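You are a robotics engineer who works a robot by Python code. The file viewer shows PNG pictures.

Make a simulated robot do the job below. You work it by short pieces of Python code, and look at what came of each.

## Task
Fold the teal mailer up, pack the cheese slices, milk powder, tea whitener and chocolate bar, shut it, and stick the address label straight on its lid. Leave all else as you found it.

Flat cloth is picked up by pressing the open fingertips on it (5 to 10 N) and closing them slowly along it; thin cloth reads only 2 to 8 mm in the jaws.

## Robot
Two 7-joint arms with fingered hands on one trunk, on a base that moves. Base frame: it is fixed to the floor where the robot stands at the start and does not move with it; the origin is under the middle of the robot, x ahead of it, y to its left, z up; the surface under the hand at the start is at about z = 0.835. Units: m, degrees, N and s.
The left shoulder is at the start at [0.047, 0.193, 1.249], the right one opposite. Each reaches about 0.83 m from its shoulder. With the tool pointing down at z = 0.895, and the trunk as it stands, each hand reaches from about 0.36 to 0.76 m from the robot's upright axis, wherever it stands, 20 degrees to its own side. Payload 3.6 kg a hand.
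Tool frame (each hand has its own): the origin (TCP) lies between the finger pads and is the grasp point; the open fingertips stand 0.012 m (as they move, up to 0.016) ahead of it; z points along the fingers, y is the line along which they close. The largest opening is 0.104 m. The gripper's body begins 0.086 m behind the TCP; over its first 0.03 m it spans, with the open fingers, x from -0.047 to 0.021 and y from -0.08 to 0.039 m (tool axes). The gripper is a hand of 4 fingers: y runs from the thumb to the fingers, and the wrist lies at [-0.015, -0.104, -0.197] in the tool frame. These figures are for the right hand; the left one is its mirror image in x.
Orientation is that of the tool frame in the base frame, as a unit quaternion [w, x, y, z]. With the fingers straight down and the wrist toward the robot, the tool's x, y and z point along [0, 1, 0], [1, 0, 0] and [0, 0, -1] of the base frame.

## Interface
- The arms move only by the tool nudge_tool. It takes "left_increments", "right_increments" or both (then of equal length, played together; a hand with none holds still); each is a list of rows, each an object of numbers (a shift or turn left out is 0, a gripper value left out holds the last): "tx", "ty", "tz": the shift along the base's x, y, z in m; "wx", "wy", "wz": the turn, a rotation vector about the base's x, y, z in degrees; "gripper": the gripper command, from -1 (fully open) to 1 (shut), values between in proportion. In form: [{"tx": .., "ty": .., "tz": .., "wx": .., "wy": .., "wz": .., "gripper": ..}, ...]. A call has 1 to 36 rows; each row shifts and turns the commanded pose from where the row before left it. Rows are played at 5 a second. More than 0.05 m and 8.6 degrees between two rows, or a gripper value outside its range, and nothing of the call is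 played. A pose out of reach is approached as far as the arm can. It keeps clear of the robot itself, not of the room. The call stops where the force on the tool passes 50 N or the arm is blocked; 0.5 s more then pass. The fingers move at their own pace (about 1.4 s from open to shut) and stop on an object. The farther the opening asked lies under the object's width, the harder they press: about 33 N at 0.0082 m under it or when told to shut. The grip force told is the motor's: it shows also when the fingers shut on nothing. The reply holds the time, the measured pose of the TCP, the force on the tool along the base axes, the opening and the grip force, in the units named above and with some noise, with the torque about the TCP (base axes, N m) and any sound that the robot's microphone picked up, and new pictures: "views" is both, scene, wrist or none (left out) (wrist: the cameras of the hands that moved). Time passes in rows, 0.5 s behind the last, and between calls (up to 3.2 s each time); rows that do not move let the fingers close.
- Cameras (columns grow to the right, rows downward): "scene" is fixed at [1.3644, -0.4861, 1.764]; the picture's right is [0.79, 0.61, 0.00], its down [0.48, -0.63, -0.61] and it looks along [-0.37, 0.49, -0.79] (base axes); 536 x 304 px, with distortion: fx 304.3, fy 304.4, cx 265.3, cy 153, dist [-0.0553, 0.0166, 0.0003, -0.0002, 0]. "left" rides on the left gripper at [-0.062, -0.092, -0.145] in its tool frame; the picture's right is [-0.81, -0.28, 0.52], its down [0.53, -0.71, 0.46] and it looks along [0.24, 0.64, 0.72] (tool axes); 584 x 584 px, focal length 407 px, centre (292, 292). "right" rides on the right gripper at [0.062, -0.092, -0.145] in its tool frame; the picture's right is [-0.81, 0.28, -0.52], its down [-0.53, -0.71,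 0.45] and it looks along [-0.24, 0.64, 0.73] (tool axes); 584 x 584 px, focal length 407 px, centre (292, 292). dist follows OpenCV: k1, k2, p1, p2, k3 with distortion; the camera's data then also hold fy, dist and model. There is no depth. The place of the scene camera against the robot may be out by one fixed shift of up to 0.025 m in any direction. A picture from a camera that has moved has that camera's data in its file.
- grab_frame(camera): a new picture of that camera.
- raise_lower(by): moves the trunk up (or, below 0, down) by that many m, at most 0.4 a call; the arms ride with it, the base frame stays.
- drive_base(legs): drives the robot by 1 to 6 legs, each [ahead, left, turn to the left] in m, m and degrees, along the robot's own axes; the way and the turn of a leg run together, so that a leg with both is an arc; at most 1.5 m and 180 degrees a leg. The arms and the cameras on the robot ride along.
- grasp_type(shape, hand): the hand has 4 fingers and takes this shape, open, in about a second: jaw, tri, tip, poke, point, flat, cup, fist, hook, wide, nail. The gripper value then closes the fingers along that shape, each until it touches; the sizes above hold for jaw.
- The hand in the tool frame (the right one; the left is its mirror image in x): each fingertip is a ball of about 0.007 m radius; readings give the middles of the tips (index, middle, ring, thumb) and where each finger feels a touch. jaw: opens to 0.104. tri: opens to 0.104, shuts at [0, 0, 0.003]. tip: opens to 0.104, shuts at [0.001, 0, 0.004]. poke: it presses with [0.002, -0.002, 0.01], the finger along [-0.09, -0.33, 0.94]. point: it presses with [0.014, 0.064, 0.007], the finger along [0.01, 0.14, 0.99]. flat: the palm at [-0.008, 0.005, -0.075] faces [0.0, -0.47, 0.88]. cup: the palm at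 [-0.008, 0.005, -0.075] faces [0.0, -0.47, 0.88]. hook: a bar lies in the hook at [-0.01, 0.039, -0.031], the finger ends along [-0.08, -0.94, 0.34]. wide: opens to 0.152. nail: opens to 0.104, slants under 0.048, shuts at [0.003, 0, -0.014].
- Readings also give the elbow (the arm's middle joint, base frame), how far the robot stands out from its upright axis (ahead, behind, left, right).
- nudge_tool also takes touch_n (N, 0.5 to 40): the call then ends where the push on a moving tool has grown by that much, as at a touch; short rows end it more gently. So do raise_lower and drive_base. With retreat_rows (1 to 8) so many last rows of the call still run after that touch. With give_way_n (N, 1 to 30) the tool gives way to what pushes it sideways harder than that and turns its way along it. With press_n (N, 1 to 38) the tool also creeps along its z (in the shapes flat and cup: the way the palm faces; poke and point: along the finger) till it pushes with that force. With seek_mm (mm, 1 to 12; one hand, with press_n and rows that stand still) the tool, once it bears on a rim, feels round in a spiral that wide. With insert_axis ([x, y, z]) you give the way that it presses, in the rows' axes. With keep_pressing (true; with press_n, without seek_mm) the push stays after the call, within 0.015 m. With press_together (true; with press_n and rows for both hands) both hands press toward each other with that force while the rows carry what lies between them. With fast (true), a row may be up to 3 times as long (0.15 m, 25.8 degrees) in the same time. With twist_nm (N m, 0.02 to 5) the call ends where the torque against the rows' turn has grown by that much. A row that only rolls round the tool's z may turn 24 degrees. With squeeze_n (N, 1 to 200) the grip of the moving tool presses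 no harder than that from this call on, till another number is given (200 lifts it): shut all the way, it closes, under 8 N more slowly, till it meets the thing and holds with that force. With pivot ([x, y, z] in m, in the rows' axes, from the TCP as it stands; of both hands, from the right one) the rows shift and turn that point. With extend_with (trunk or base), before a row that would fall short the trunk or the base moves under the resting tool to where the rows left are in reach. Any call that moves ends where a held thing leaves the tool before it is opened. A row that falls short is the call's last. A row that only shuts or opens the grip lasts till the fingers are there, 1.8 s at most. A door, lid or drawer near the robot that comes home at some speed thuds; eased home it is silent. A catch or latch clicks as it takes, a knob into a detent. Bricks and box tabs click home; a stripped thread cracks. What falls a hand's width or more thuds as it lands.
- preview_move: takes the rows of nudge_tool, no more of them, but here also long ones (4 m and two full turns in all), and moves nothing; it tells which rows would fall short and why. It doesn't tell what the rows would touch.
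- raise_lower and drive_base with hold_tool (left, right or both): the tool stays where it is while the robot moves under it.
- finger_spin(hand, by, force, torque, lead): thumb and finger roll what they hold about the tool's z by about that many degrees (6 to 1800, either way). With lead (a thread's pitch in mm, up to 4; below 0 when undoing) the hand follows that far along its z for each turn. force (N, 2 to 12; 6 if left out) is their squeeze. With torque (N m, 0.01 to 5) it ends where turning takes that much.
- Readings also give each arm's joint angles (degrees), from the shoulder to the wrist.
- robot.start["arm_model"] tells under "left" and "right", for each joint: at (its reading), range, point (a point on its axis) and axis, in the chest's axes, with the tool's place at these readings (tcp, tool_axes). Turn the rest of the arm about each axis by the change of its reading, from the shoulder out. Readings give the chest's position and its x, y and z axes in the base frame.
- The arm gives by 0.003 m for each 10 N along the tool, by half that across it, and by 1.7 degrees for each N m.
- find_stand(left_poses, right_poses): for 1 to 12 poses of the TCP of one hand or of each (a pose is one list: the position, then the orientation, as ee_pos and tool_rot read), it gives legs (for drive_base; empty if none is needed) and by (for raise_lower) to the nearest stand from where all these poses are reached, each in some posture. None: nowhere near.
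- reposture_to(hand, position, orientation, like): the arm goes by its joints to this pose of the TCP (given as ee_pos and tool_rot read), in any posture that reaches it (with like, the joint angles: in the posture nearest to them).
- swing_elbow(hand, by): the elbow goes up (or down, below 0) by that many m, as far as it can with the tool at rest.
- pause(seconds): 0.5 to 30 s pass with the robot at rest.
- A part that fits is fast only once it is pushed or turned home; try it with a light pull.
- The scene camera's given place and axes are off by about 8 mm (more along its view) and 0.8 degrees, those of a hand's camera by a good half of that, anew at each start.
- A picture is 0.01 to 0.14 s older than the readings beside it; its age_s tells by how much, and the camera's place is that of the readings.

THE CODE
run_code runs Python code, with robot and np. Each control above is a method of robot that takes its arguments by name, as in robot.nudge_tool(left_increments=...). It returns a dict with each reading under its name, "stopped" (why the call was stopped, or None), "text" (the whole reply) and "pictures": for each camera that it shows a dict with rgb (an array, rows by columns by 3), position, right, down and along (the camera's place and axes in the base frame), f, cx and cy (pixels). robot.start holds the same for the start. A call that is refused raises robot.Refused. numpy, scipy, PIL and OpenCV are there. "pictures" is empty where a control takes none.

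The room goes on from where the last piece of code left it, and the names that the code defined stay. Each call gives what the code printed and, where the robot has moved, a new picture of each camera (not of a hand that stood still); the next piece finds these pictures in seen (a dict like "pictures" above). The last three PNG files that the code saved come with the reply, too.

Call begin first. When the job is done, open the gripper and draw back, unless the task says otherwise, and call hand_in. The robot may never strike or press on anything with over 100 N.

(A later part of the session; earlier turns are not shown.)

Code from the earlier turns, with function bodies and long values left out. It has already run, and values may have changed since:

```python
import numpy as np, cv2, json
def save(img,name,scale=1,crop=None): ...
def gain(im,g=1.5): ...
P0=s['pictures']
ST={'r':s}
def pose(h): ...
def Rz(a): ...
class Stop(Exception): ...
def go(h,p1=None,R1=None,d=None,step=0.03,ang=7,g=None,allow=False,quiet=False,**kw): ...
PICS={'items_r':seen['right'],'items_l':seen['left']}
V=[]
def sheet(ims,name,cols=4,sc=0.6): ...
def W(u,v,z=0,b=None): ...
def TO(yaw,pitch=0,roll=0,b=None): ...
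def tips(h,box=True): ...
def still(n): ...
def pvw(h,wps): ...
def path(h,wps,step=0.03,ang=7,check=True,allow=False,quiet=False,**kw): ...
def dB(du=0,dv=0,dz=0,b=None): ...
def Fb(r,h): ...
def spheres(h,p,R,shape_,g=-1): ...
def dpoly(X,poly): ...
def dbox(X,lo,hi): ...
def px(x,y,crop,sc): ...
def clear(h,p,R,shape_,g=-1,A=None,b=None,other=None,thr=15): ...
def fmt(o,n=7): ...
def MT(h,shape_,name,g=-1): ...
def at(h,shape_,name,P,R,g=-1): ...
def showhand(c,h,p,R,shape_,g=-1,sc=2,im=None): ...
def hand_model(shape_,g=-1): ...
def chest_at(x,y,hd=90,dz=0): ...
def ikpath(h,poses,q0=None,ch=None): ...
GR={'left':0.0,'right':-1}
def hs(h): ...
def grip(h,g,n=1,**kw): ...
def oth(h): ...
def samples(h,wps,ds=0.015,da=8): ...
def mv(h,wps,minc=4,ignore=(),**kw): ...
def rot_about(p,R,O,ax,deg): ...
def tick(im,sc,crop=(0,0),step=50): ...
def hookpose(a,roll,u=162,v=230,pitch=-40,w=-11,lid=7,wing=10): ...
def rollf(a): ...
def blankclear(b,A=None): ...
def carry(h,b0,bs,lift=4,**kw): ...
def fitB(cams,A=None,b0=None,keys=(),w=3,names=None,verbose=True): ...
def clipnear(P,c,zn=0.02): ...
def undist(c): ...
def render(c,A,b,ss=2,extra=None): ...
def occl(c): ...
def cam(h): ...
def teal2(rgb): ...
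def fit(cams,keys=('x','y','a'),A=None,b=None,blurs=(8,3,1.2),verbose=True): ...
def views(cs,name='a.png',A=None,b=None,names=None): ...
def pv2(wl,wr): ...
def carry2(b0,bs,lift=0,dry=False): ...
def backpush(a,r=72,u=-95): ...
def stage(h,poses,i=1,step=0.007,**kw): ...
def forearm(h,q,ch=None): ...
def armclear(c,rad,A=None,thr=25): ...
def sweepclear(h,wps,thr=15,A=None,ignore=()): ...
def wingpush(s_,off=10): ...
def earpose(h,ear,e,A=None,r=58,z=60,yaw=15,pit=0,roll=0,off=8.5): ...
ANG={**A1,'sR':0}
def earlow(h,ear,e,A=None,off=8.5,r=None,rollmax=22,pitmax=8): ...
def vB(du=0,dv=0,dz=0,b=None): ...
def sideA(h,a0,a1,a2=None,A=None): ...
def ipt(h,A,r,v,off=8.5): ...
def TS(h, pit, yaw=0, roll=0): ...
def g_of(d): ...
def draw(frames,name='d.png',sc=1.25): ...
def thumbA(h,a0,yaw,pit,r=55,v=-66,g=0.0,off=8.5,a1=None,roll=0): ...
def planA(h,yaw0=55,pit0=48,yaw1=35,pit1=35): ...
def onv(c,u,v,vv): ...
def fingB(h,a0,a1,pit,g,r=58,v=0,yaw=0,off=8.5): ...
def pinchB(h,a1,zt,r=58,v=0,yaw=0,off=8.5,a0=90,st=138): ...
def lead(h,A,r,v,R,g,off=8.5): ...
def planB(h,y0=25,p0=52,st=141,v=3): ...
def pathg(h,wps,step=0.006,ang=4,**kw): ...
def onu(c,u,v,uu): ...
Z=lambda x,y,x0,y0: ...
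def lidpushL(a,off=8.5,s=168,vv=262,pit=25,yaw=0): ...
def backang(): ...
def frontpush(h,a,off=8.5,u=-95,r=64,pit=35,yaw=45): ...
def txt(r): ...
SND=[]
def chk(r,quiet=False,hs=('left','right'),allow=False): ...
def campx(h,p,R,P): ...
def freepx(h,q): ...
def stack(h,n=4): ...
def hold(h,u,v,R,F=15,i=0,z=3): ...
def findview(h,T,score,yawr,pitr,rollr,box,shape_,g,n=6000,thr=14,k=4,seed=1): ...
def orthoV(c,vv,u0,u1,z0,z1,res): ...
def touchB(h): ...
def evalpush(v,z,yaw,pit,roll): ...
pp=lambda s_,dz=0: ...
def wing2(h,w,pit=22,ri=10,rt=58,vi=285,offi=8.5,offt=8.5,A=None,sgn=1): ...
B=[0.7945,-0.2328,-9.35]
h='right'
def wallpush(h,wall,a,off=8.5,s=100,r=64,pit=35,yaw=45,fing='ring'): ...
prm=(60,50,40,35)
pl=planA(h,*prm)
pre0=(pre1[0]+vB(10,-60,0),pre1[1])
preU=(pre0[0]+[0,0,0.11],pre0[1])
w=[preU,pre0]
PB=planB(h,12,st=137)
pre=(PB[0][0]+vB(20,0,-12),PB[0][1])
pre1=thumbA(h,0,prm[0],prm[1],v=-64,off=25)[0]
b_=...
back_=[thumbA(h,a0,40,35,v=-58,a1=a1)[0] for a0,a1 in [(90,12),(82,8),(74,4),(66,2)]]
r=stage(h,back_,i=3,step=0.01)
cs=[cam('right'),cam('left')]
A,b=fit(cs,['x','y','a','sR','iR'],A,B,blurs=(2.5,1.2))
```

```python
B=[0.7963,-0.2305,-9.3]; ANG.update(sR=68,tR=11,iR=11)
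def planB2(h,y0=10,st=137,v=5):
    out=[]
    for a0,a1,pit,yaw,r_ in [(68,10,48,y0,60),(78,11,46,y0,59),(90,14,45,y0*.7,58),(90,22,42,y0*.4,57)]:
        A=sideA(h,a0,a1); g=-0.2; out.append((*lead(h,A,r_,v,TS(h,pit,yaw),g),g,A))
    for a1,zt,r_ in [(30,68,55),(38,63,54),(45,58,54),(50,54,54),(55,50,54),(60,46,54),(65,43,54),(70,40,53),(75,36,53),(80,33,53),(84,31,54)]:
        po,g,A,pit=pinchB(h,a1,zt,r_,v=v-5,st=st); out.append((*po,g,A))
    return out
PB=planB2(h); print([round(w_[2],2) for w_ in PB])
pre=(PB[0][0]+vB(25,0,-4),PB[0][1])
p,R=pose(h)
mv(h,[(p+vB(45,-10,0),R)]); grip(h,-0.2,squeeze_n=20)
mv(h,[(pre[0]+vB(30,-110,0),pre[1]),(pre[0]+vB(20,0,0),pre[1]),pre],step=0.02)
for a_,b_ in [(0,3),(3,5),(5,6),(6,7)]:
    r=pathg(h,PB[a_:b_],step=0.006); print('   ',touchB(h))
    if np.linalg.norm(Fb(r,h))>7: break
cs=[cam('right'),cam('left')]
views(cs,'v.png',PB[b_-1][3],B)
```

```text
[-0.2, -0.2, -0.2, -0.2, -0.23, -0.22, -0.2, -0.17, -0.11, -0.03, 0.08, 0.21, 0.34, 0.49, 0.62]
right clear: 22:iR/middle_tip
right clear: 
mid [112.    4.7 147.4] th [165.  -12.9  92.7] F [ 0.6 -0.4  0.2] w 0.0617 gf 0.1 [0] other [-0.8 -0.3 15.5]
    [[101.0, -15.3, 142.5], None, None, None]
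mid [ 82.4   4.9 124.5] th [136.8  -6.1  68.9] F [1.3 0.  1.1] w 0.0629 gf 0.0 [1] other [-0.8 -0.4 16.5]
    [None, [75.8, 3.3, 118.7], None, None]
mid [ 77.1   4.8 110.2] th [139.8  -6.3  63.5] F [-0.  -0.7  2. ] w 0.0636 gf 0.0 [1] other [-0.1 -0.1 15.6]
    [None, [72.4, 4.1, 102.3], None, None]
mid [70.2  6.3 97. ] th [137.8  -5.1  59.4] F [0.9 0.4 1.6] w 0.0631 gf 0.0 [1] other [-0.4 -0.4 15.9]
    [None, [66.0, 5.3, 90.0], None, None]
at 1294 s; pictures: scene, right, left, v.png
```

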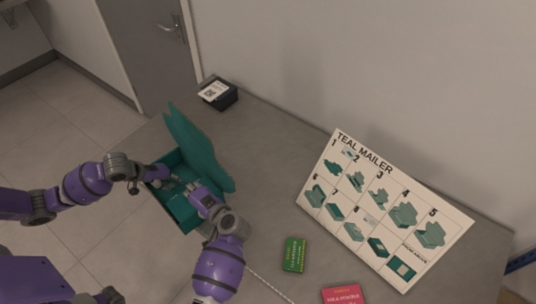

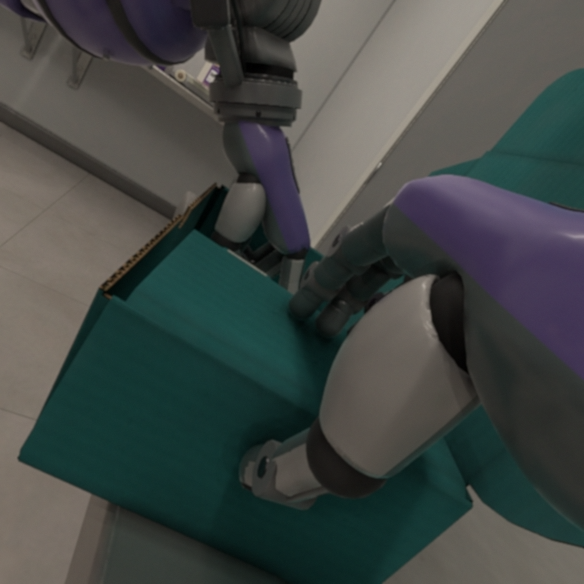

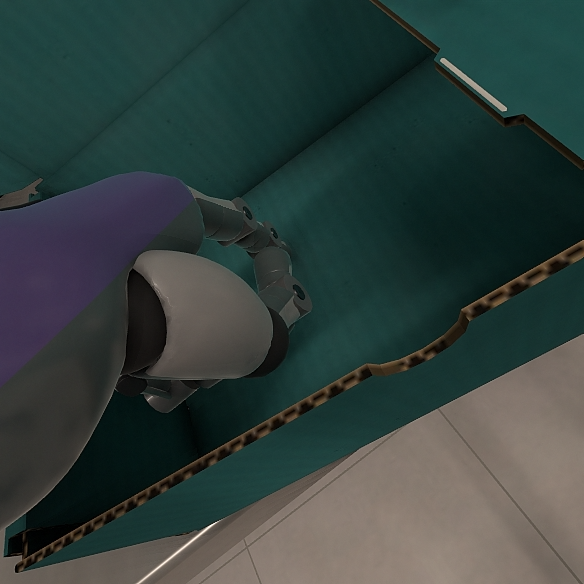

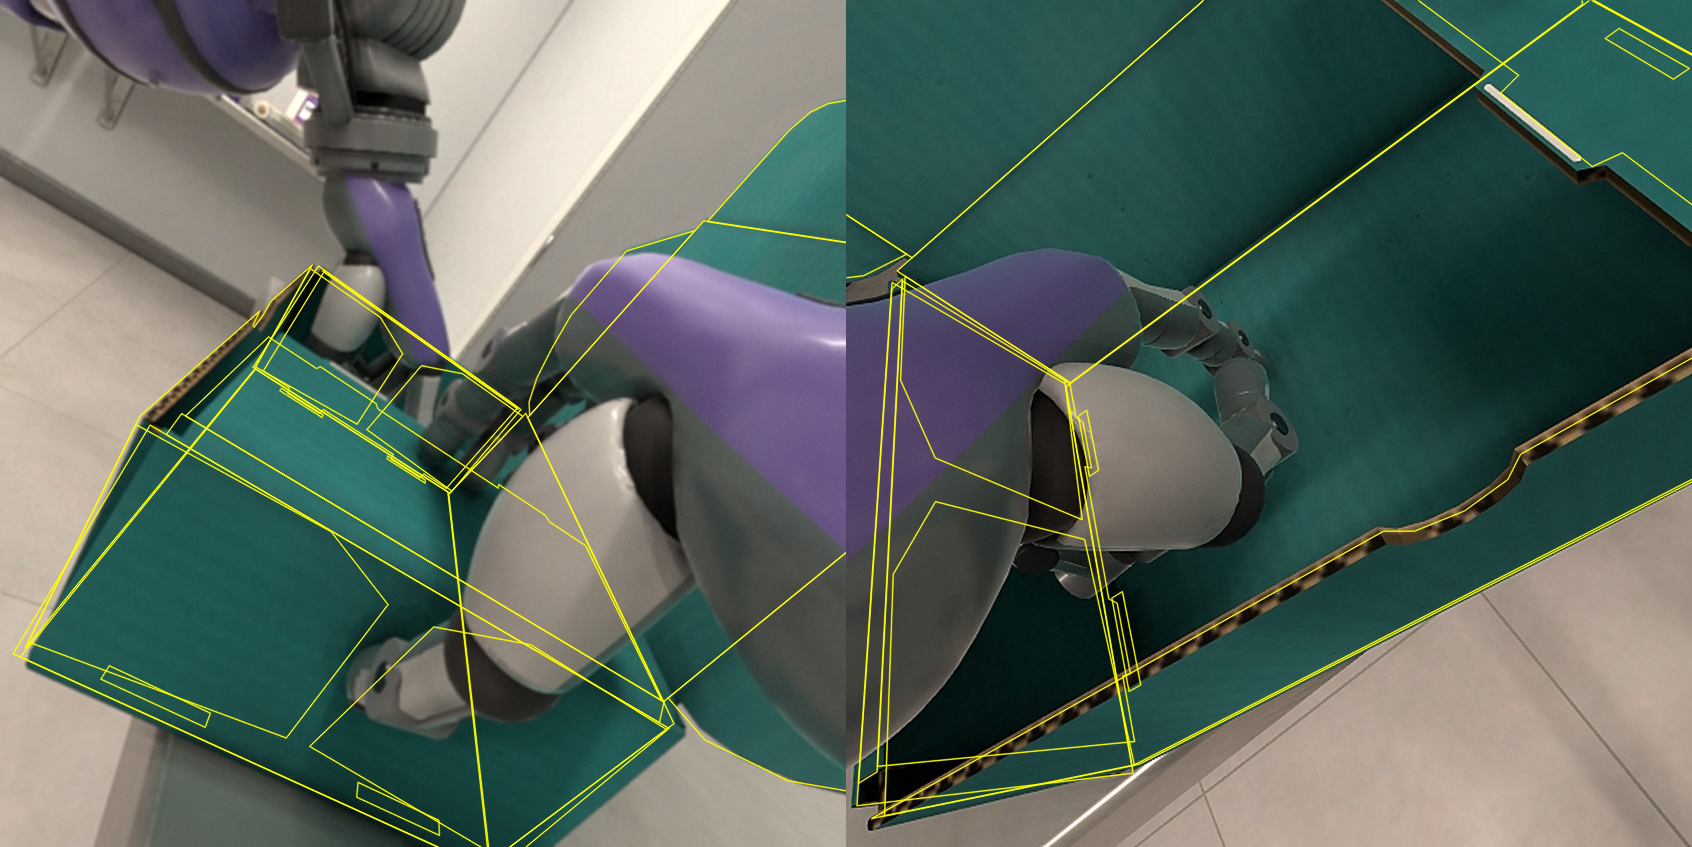

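```python
PB=planB2(h,st=136)
for k in range(7,15):
    try: r=pathg(h,[PB[k]],step=0.004)
    except Stop as e:
        print('stop',e); r=chk(robot.pause(seconds=0.5),True)
        if 'held thing' not in str(e): break
    print('   ',k,touchB(h))
    if np.linalg.norm(Fb(r,h))>7.5 or len(SND)>1: break
cs=[cam('right'),cam('left')]
views(cs,'v.png',PB[k][3],B)
```

```text
mid [66.2  3.7 85.7] th [136.8  -6.6  53.2] F [0.9 0.2 1.8] w 0.0616 gf 0.0 [1, 3] other [-1.  -0.2 15.8]
    7 [None, [62.5, 4.6, 78.2], None, [129.9, -5.7, 53.0]]
mid [73.2  6.3 75.1] th [136.7  -3.8  50.8] F [ 0.5 -0.6  1.2] w 0.0518 gf 0.9 [0, 1, 3] other [-0.3 -0.1 15.6]
    8 [[76.1, -11.0, 69.7], [73.5, 8.3, 67.8], None, [129.9, -4.4, 50.8]]
mid [70.4  5.  65.6] th [137.9  -6.5  44.3] F [0.7 0.7 2. ] w 0.0541 gf 0.1 [0, 2] other [-0.4 -0.7 16. ]
    9 [[74.0, -12.3, 59.8], None, [78.3, 19.6, 63.0], None]
mid [78.7  5.3 57.5] th [137.1  -6.4  43.3] F [ 1.  -0.5  0.6] w 0.0453 gf 1.2 [0, 1, 3] other [-0.5 -0.2 15.6]
    10 [[83.2, -12.3, 51.9], [80.3, 5.9, 52.5], None, [131.1, -5.7, 43.9]]
mid [80.   5.1 53.8] th [137.7  -6.   42.5] F [0.4 0.2 2.3] w 0.0438 gf 0.6 [0, 1, 3] other [-1.   0.1 15.6]
    11 [[84.4, -11.2, 48.9], [84.5, 5.5, 48.1], None, [130.0, -5.7, 42.8]]
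mid [90.3  2.7 43.4] th [136.9  -7.5  37.7] F [2.7 0.8 3.4] w 0.032 gf 1.5 [0, 3] other [-0.1  0.8 15.2]
    12 [[97.2, -13.1, 41.2], None, None, [130.7, -7.2, 38.3]]
mid [92.   3.6 36.5] th [135.9  -6.7  32.8] F [ 0.8 -0.4  2.8] w 0.0308 gf 6.9 [0, 3] other [-0.5  0.4 15.7]
    13 [[99.3, -12.3, 34.0], None, None, [130.2, -6.8, 32.6]]
mid [100.5   5.1  36.3] th [135.4  -4.5  34.7] F [-0.3 -2.3  2.5] w 0.0219 gf 9.2 [0, 1, 2, 3] other [-0.4  0.8 15.5]
    14 [[105.5, -11.9, 34.1], [105.1, 5.6, 34.5], [106.6, 22.0, 36.9], [129.7, -4.2, 33.8]]
at 1308 s; pictures: scene, right, left, v.png
```

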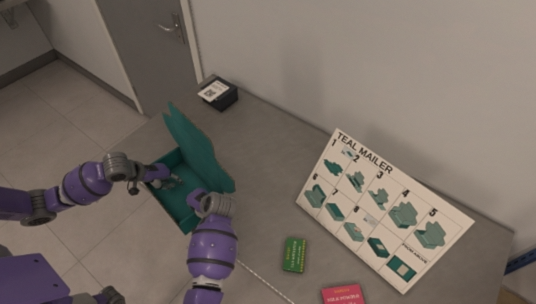

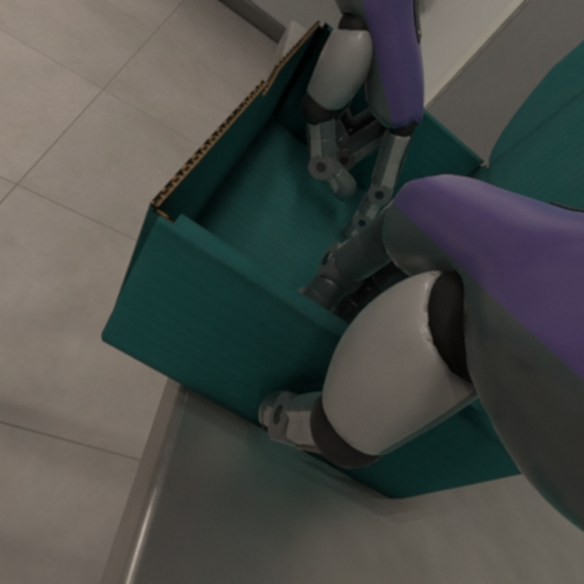

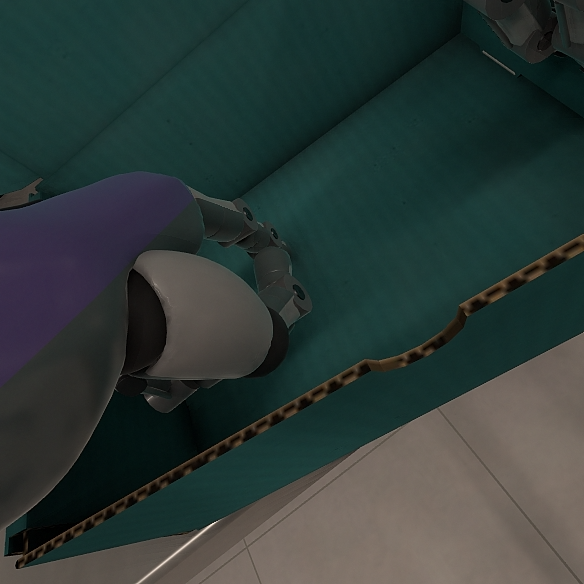

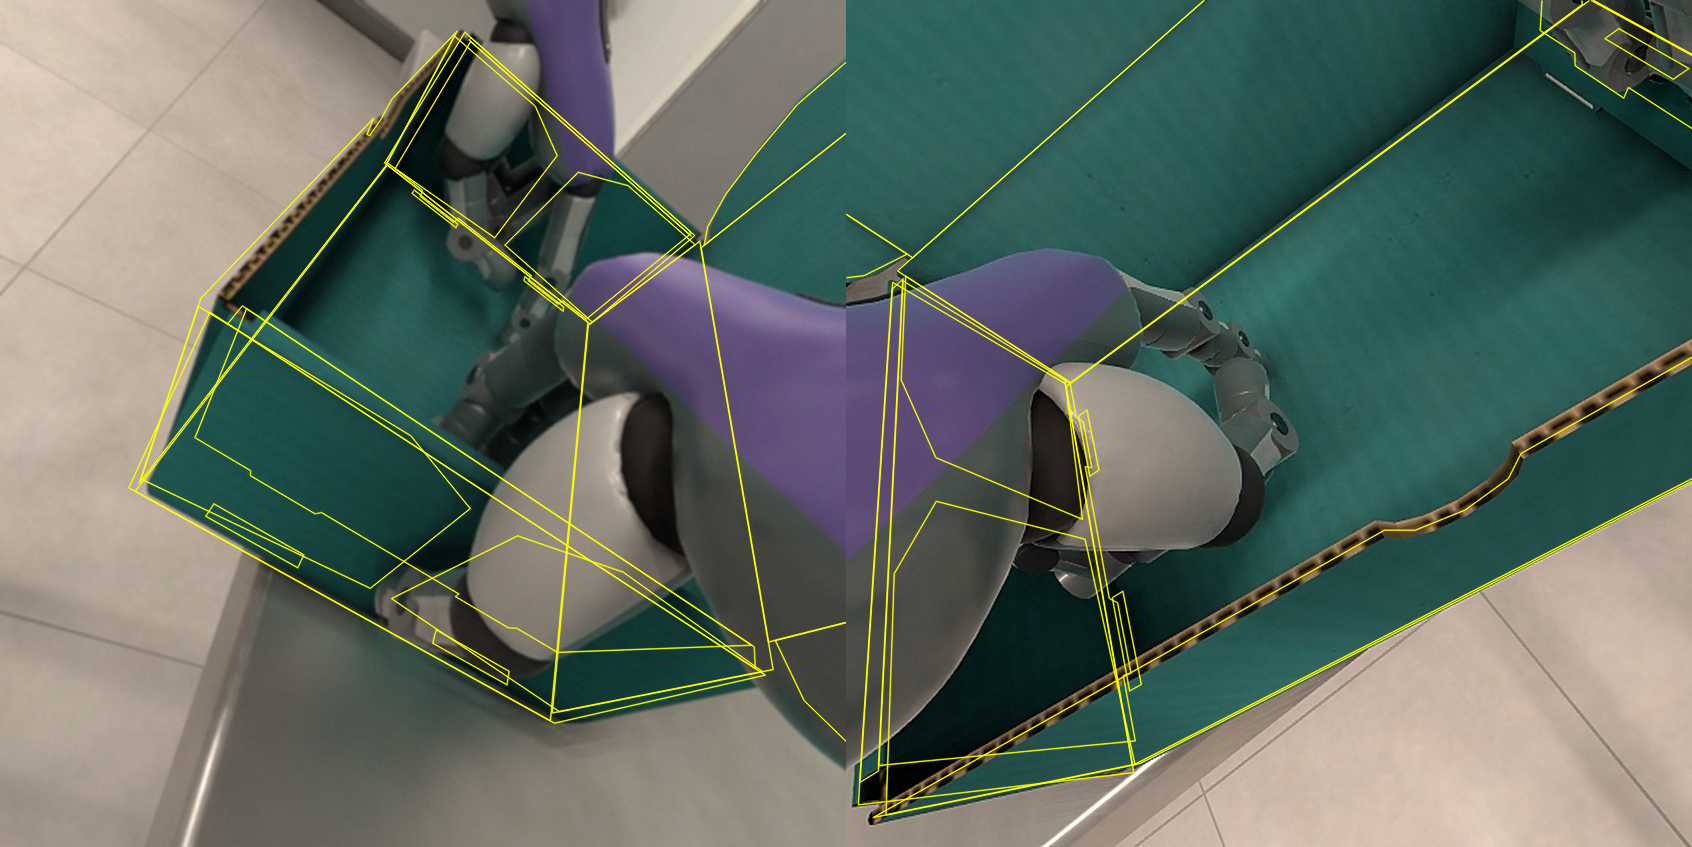

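```python
for g_,du in [(0.72,2.0),(0.82,2.0),(1.0,2.0)]:
    r=chk(robot.nudge_tool(right_increments=[{**dB(du,0,0),'gripper':g_}]+still(3),squeeze_n=33),True,allow=True); GR[h]=g_
    r=chk(robot.pause(seconds=0.8),True); print(g_,r['right_grip_width'],r['right_finger_force'],Fb(r,h),touchB(h))
    if len(SND)>1: break
c=cam('left'); save(gain(c['rgb'][0:140,420:584]),'z.png',5)
```

```text
0.72 0.019 19.1 [-3.7 -1.3  3.1] [[106.3, -11.6, 34.0], [105.2, 6.7, 35.3], [106.5, 22.4, 37.8], [130.7, -4.9, 34.6]]
SOUND ['heard: click, click']
0.82 0.0113 9.5 [ 2.  -1.6  1.4] [[118.5, -11.1, 34.4], [119.1, 4.6, 35.7], None, [129.3, -5.3, 33.9]]
at 1312 s; pictures: scene, right, left, z.png
```

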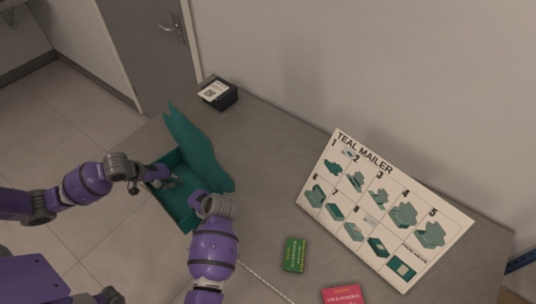

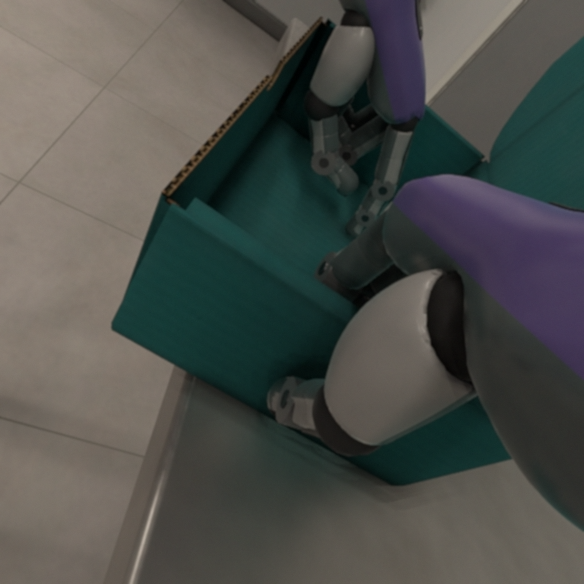

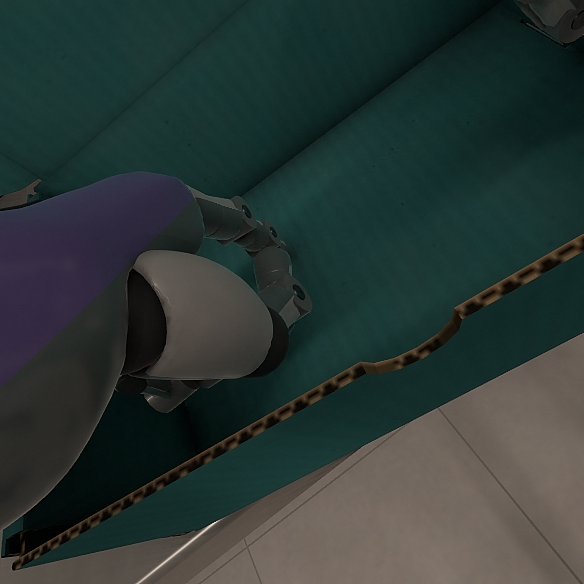

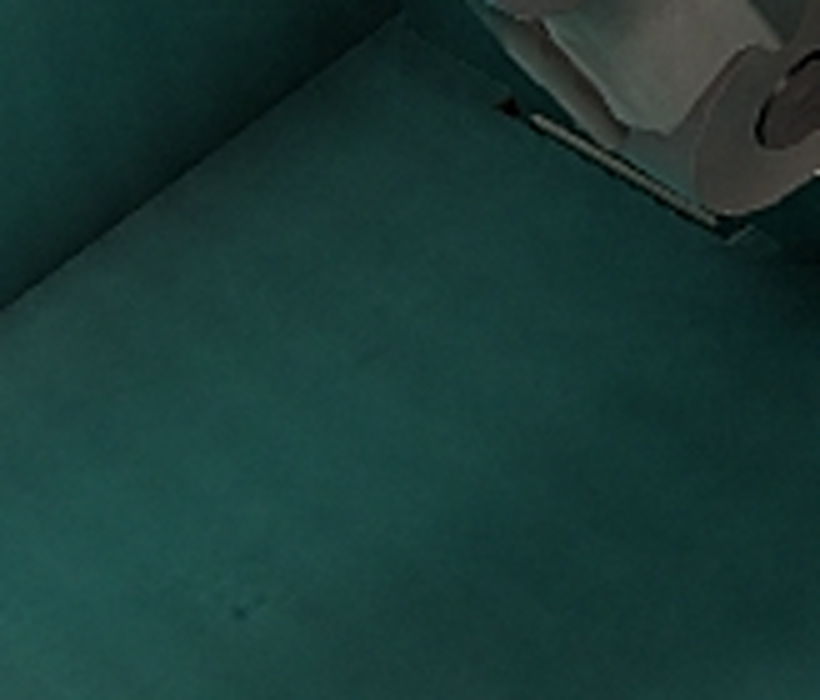

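```python
ANG.update(sR=90,tR=90,iR=90,efR=90,ebR=90,efL=90,ebL=90,front=87.5)
go('left',d=[0,0,0.02],step=0.005,quiet=True)
p,R=pose('left'); mv('left',[(p+[0,0,0.085],TO(90,0)),(W(-150,-50,140),TO(60,8))],step=0.02)
p,R=pose('right')
r=path('right',[(p+[0.002,0.062,0.001],Rz(8)@R)],step=0.005,quiet=True,allow=True); print(Fb(r,'right'))
r=chk(robot.nudge_tool(right_increments=[{'gripper':0.3}]),True,allow=True); GR['right']=0.3
go('right',d=[0,0,0.09],step=0.012,quiet=True)
cs=[cam('left'),cam('right')]
A,b=fit(cs,['x','y','a'],ANG,[B[0],B[1]+0.045,B[2]+8],blurs=(10,6,3,1.2))
views(cs+[cam('scene')],'v.png',A,b)
```

```text
left clear: 15:front/thumb 24:base/index_tip
[-1.3 -0.5 -0.1]
fit [ 0.7937 -0.1911  1.9606] {'front': 87.5, 'back': 86.6, 'wR': -3.5, 'lid': 2.0, 'efL': 90.0, 'efR': 90.0, 'ebR': 90.0, 'sR': 90.0, 'ebL': 90.0, 'sL': 90.0, 'tL': 88.0, 'iL': 92.0, 'tR': 90.0, 'iR': 90.0}
at 1323 s; pictures: scene, right, left, v.png
```

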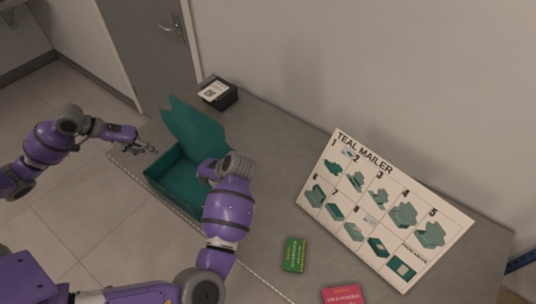

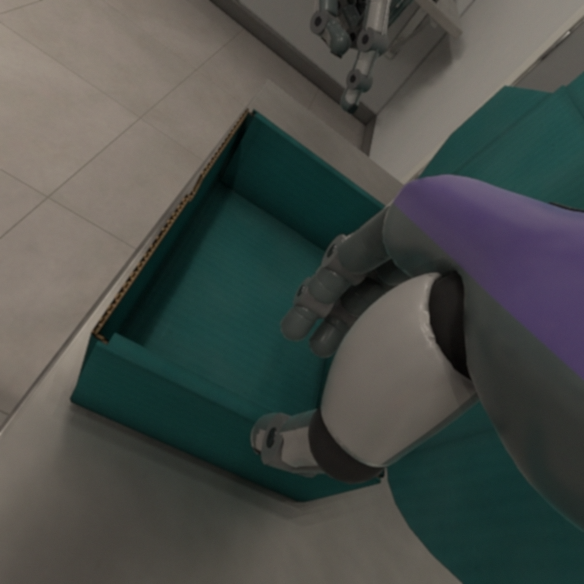

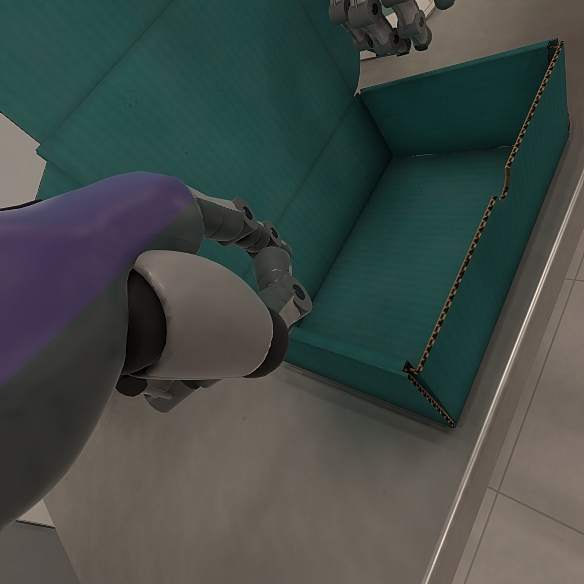

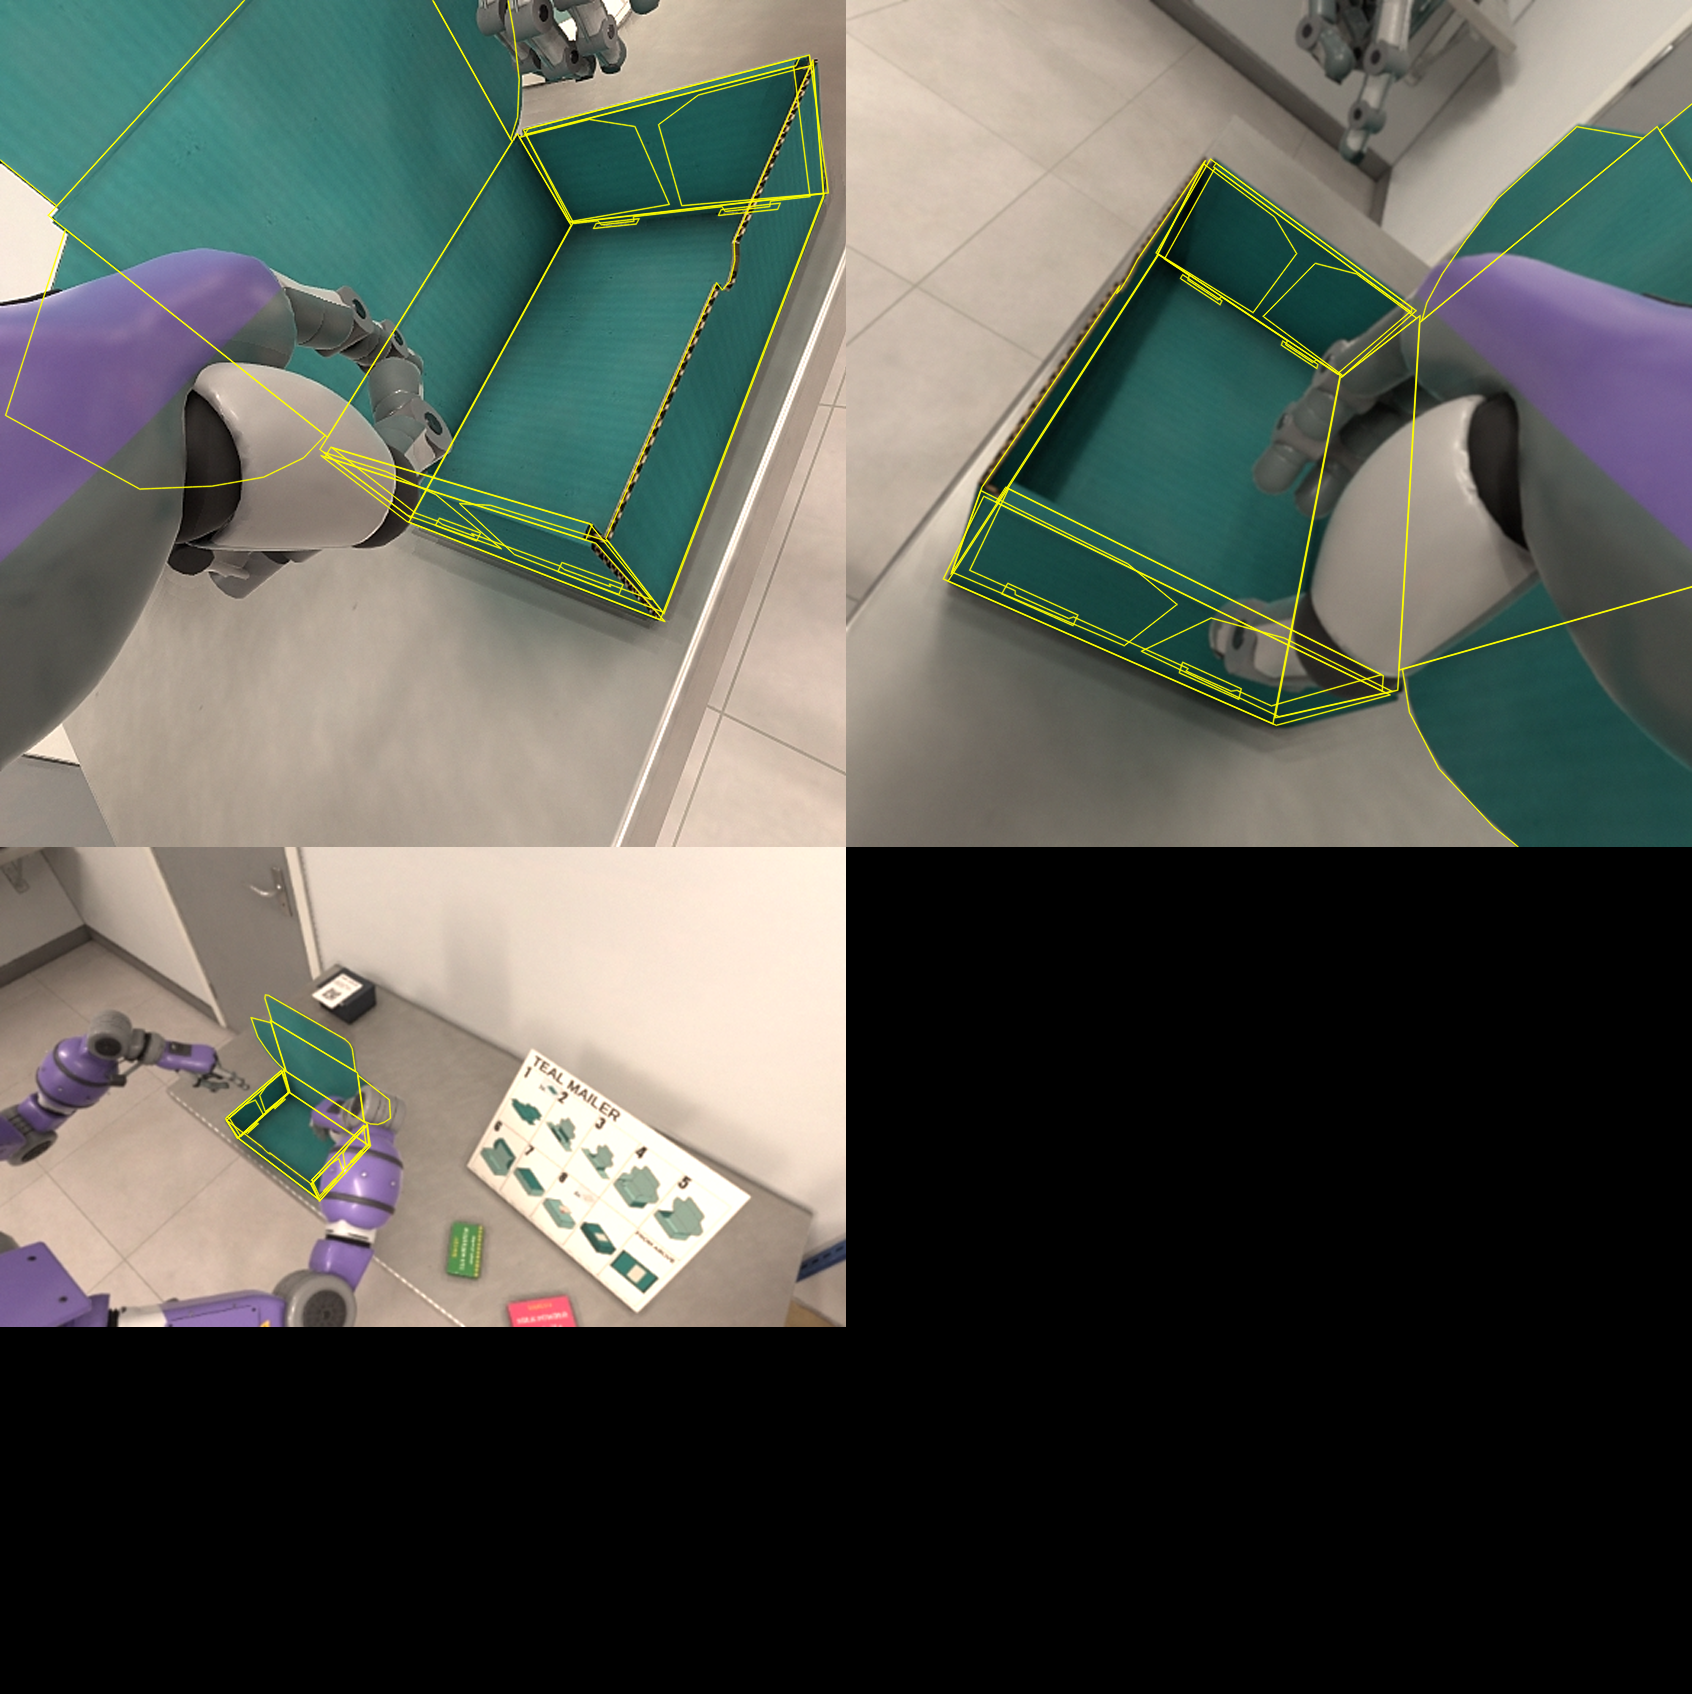

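```python
B=[0.7937,-0.1911,2.0]
print(list(PICS.keys()))
for k in ['items_r','items_l','board']:
    c=PICS[k]; print(k,np.round(c['position'],3))
sheet([gain(PICS[k]['rgb']) for k in ['items_r','items_l']],'a.png',2,1.45)
c=PICS['board']; save(gain(c['rgb']),'b.png',2.6)
```

```text
['items_r', 'items_l', 'board']
items_r [ 1.509 -0.43   1.245]
items_l [ 1.205 -0.446  1.244]
board [ 1.265 -0.363  1.15 ]
at 1323 s; pictures: a.png, b.png
```

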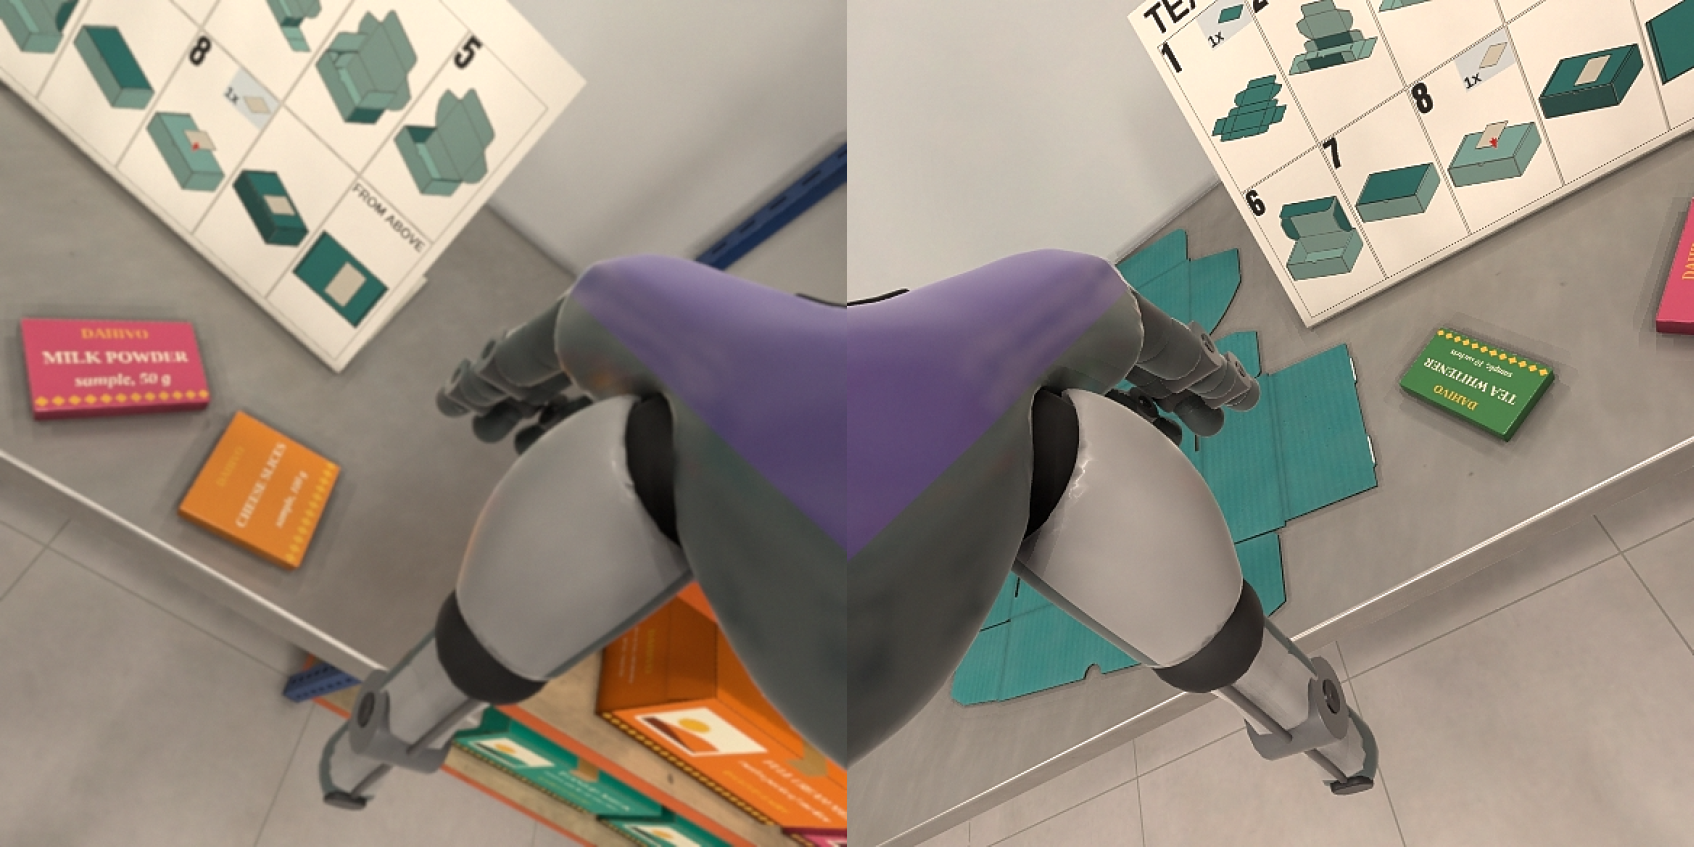

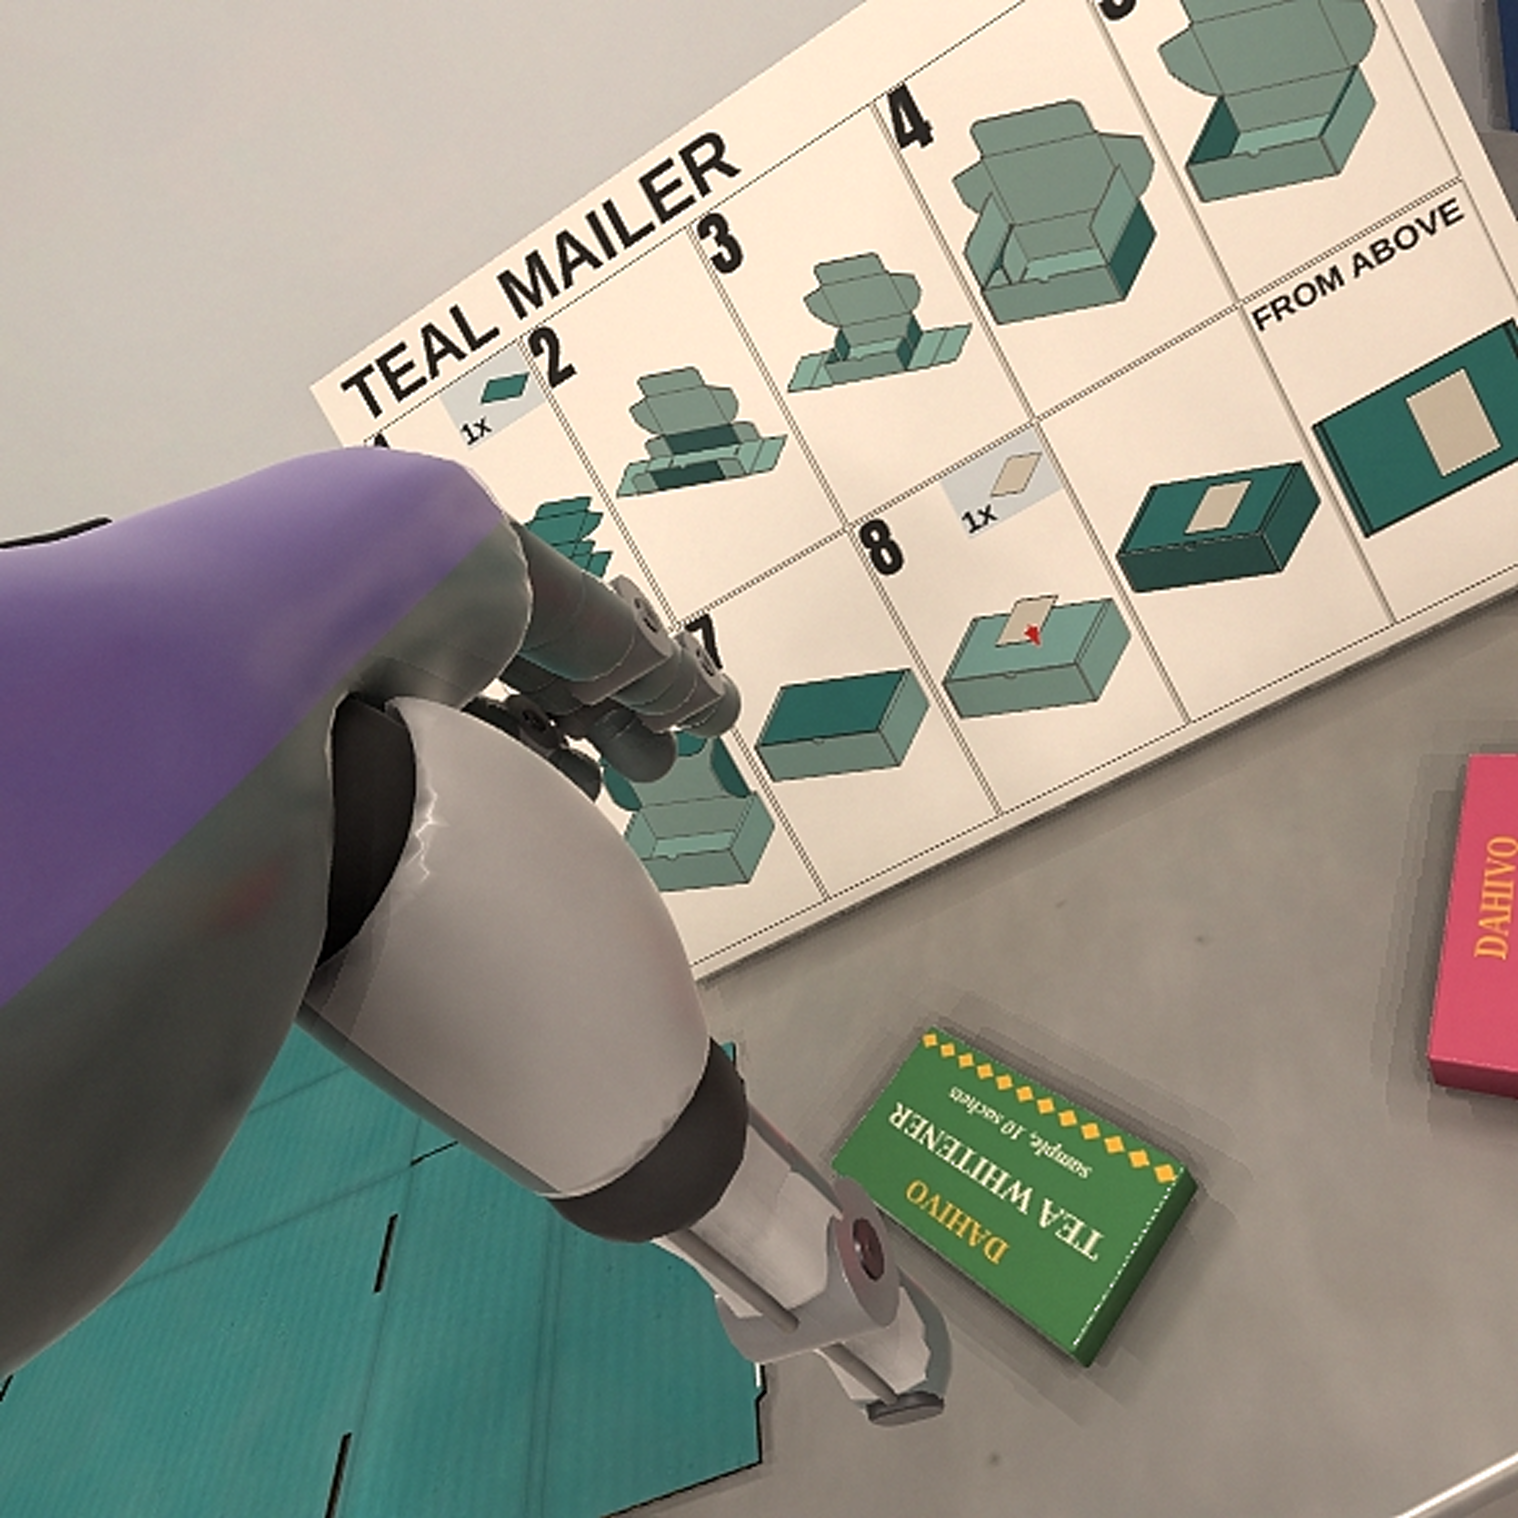

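```python
print(P0.keys(), [ (k,np.round(v['position'],2)) for k,v in P0.items()])
print(type(V), len(V))
sheet([gain(P0['left']['rgb']),gain(P0['right']['rgb'])],'a.png',2,1.45)
save(gain(P0['scene']['rgb']),'b.png',3)
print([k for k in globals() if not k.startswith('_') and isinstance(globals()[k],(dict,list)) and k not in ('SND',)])
```

```text
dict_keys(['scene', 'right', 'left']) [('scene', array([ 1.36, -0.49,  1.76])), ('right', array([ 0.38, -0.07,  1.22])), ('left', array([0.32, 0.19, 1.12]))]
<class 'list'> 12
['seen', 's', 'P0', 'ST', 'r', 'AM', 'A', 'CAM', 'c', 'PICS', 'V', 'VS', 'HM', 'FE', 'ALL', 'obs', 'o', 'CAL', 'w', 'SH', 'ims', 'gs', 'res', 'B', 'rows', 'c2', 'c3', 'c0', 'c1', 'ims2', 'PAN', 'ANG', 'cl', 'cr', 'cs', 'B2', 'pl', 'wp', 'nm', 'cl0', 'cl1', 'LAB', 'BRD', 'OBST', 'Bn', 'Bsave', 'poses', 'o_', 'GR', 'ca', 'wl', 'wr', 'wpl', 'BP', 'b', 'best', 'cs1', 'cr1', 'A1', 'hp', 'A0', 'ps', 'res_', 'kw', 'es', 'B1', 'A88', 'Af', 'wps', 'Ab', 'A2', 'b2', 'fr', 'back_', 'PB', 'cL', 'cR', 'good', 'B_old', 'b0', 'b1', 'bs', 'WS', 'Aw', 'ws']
at 1323 s; pictures: a.png, b.png
```

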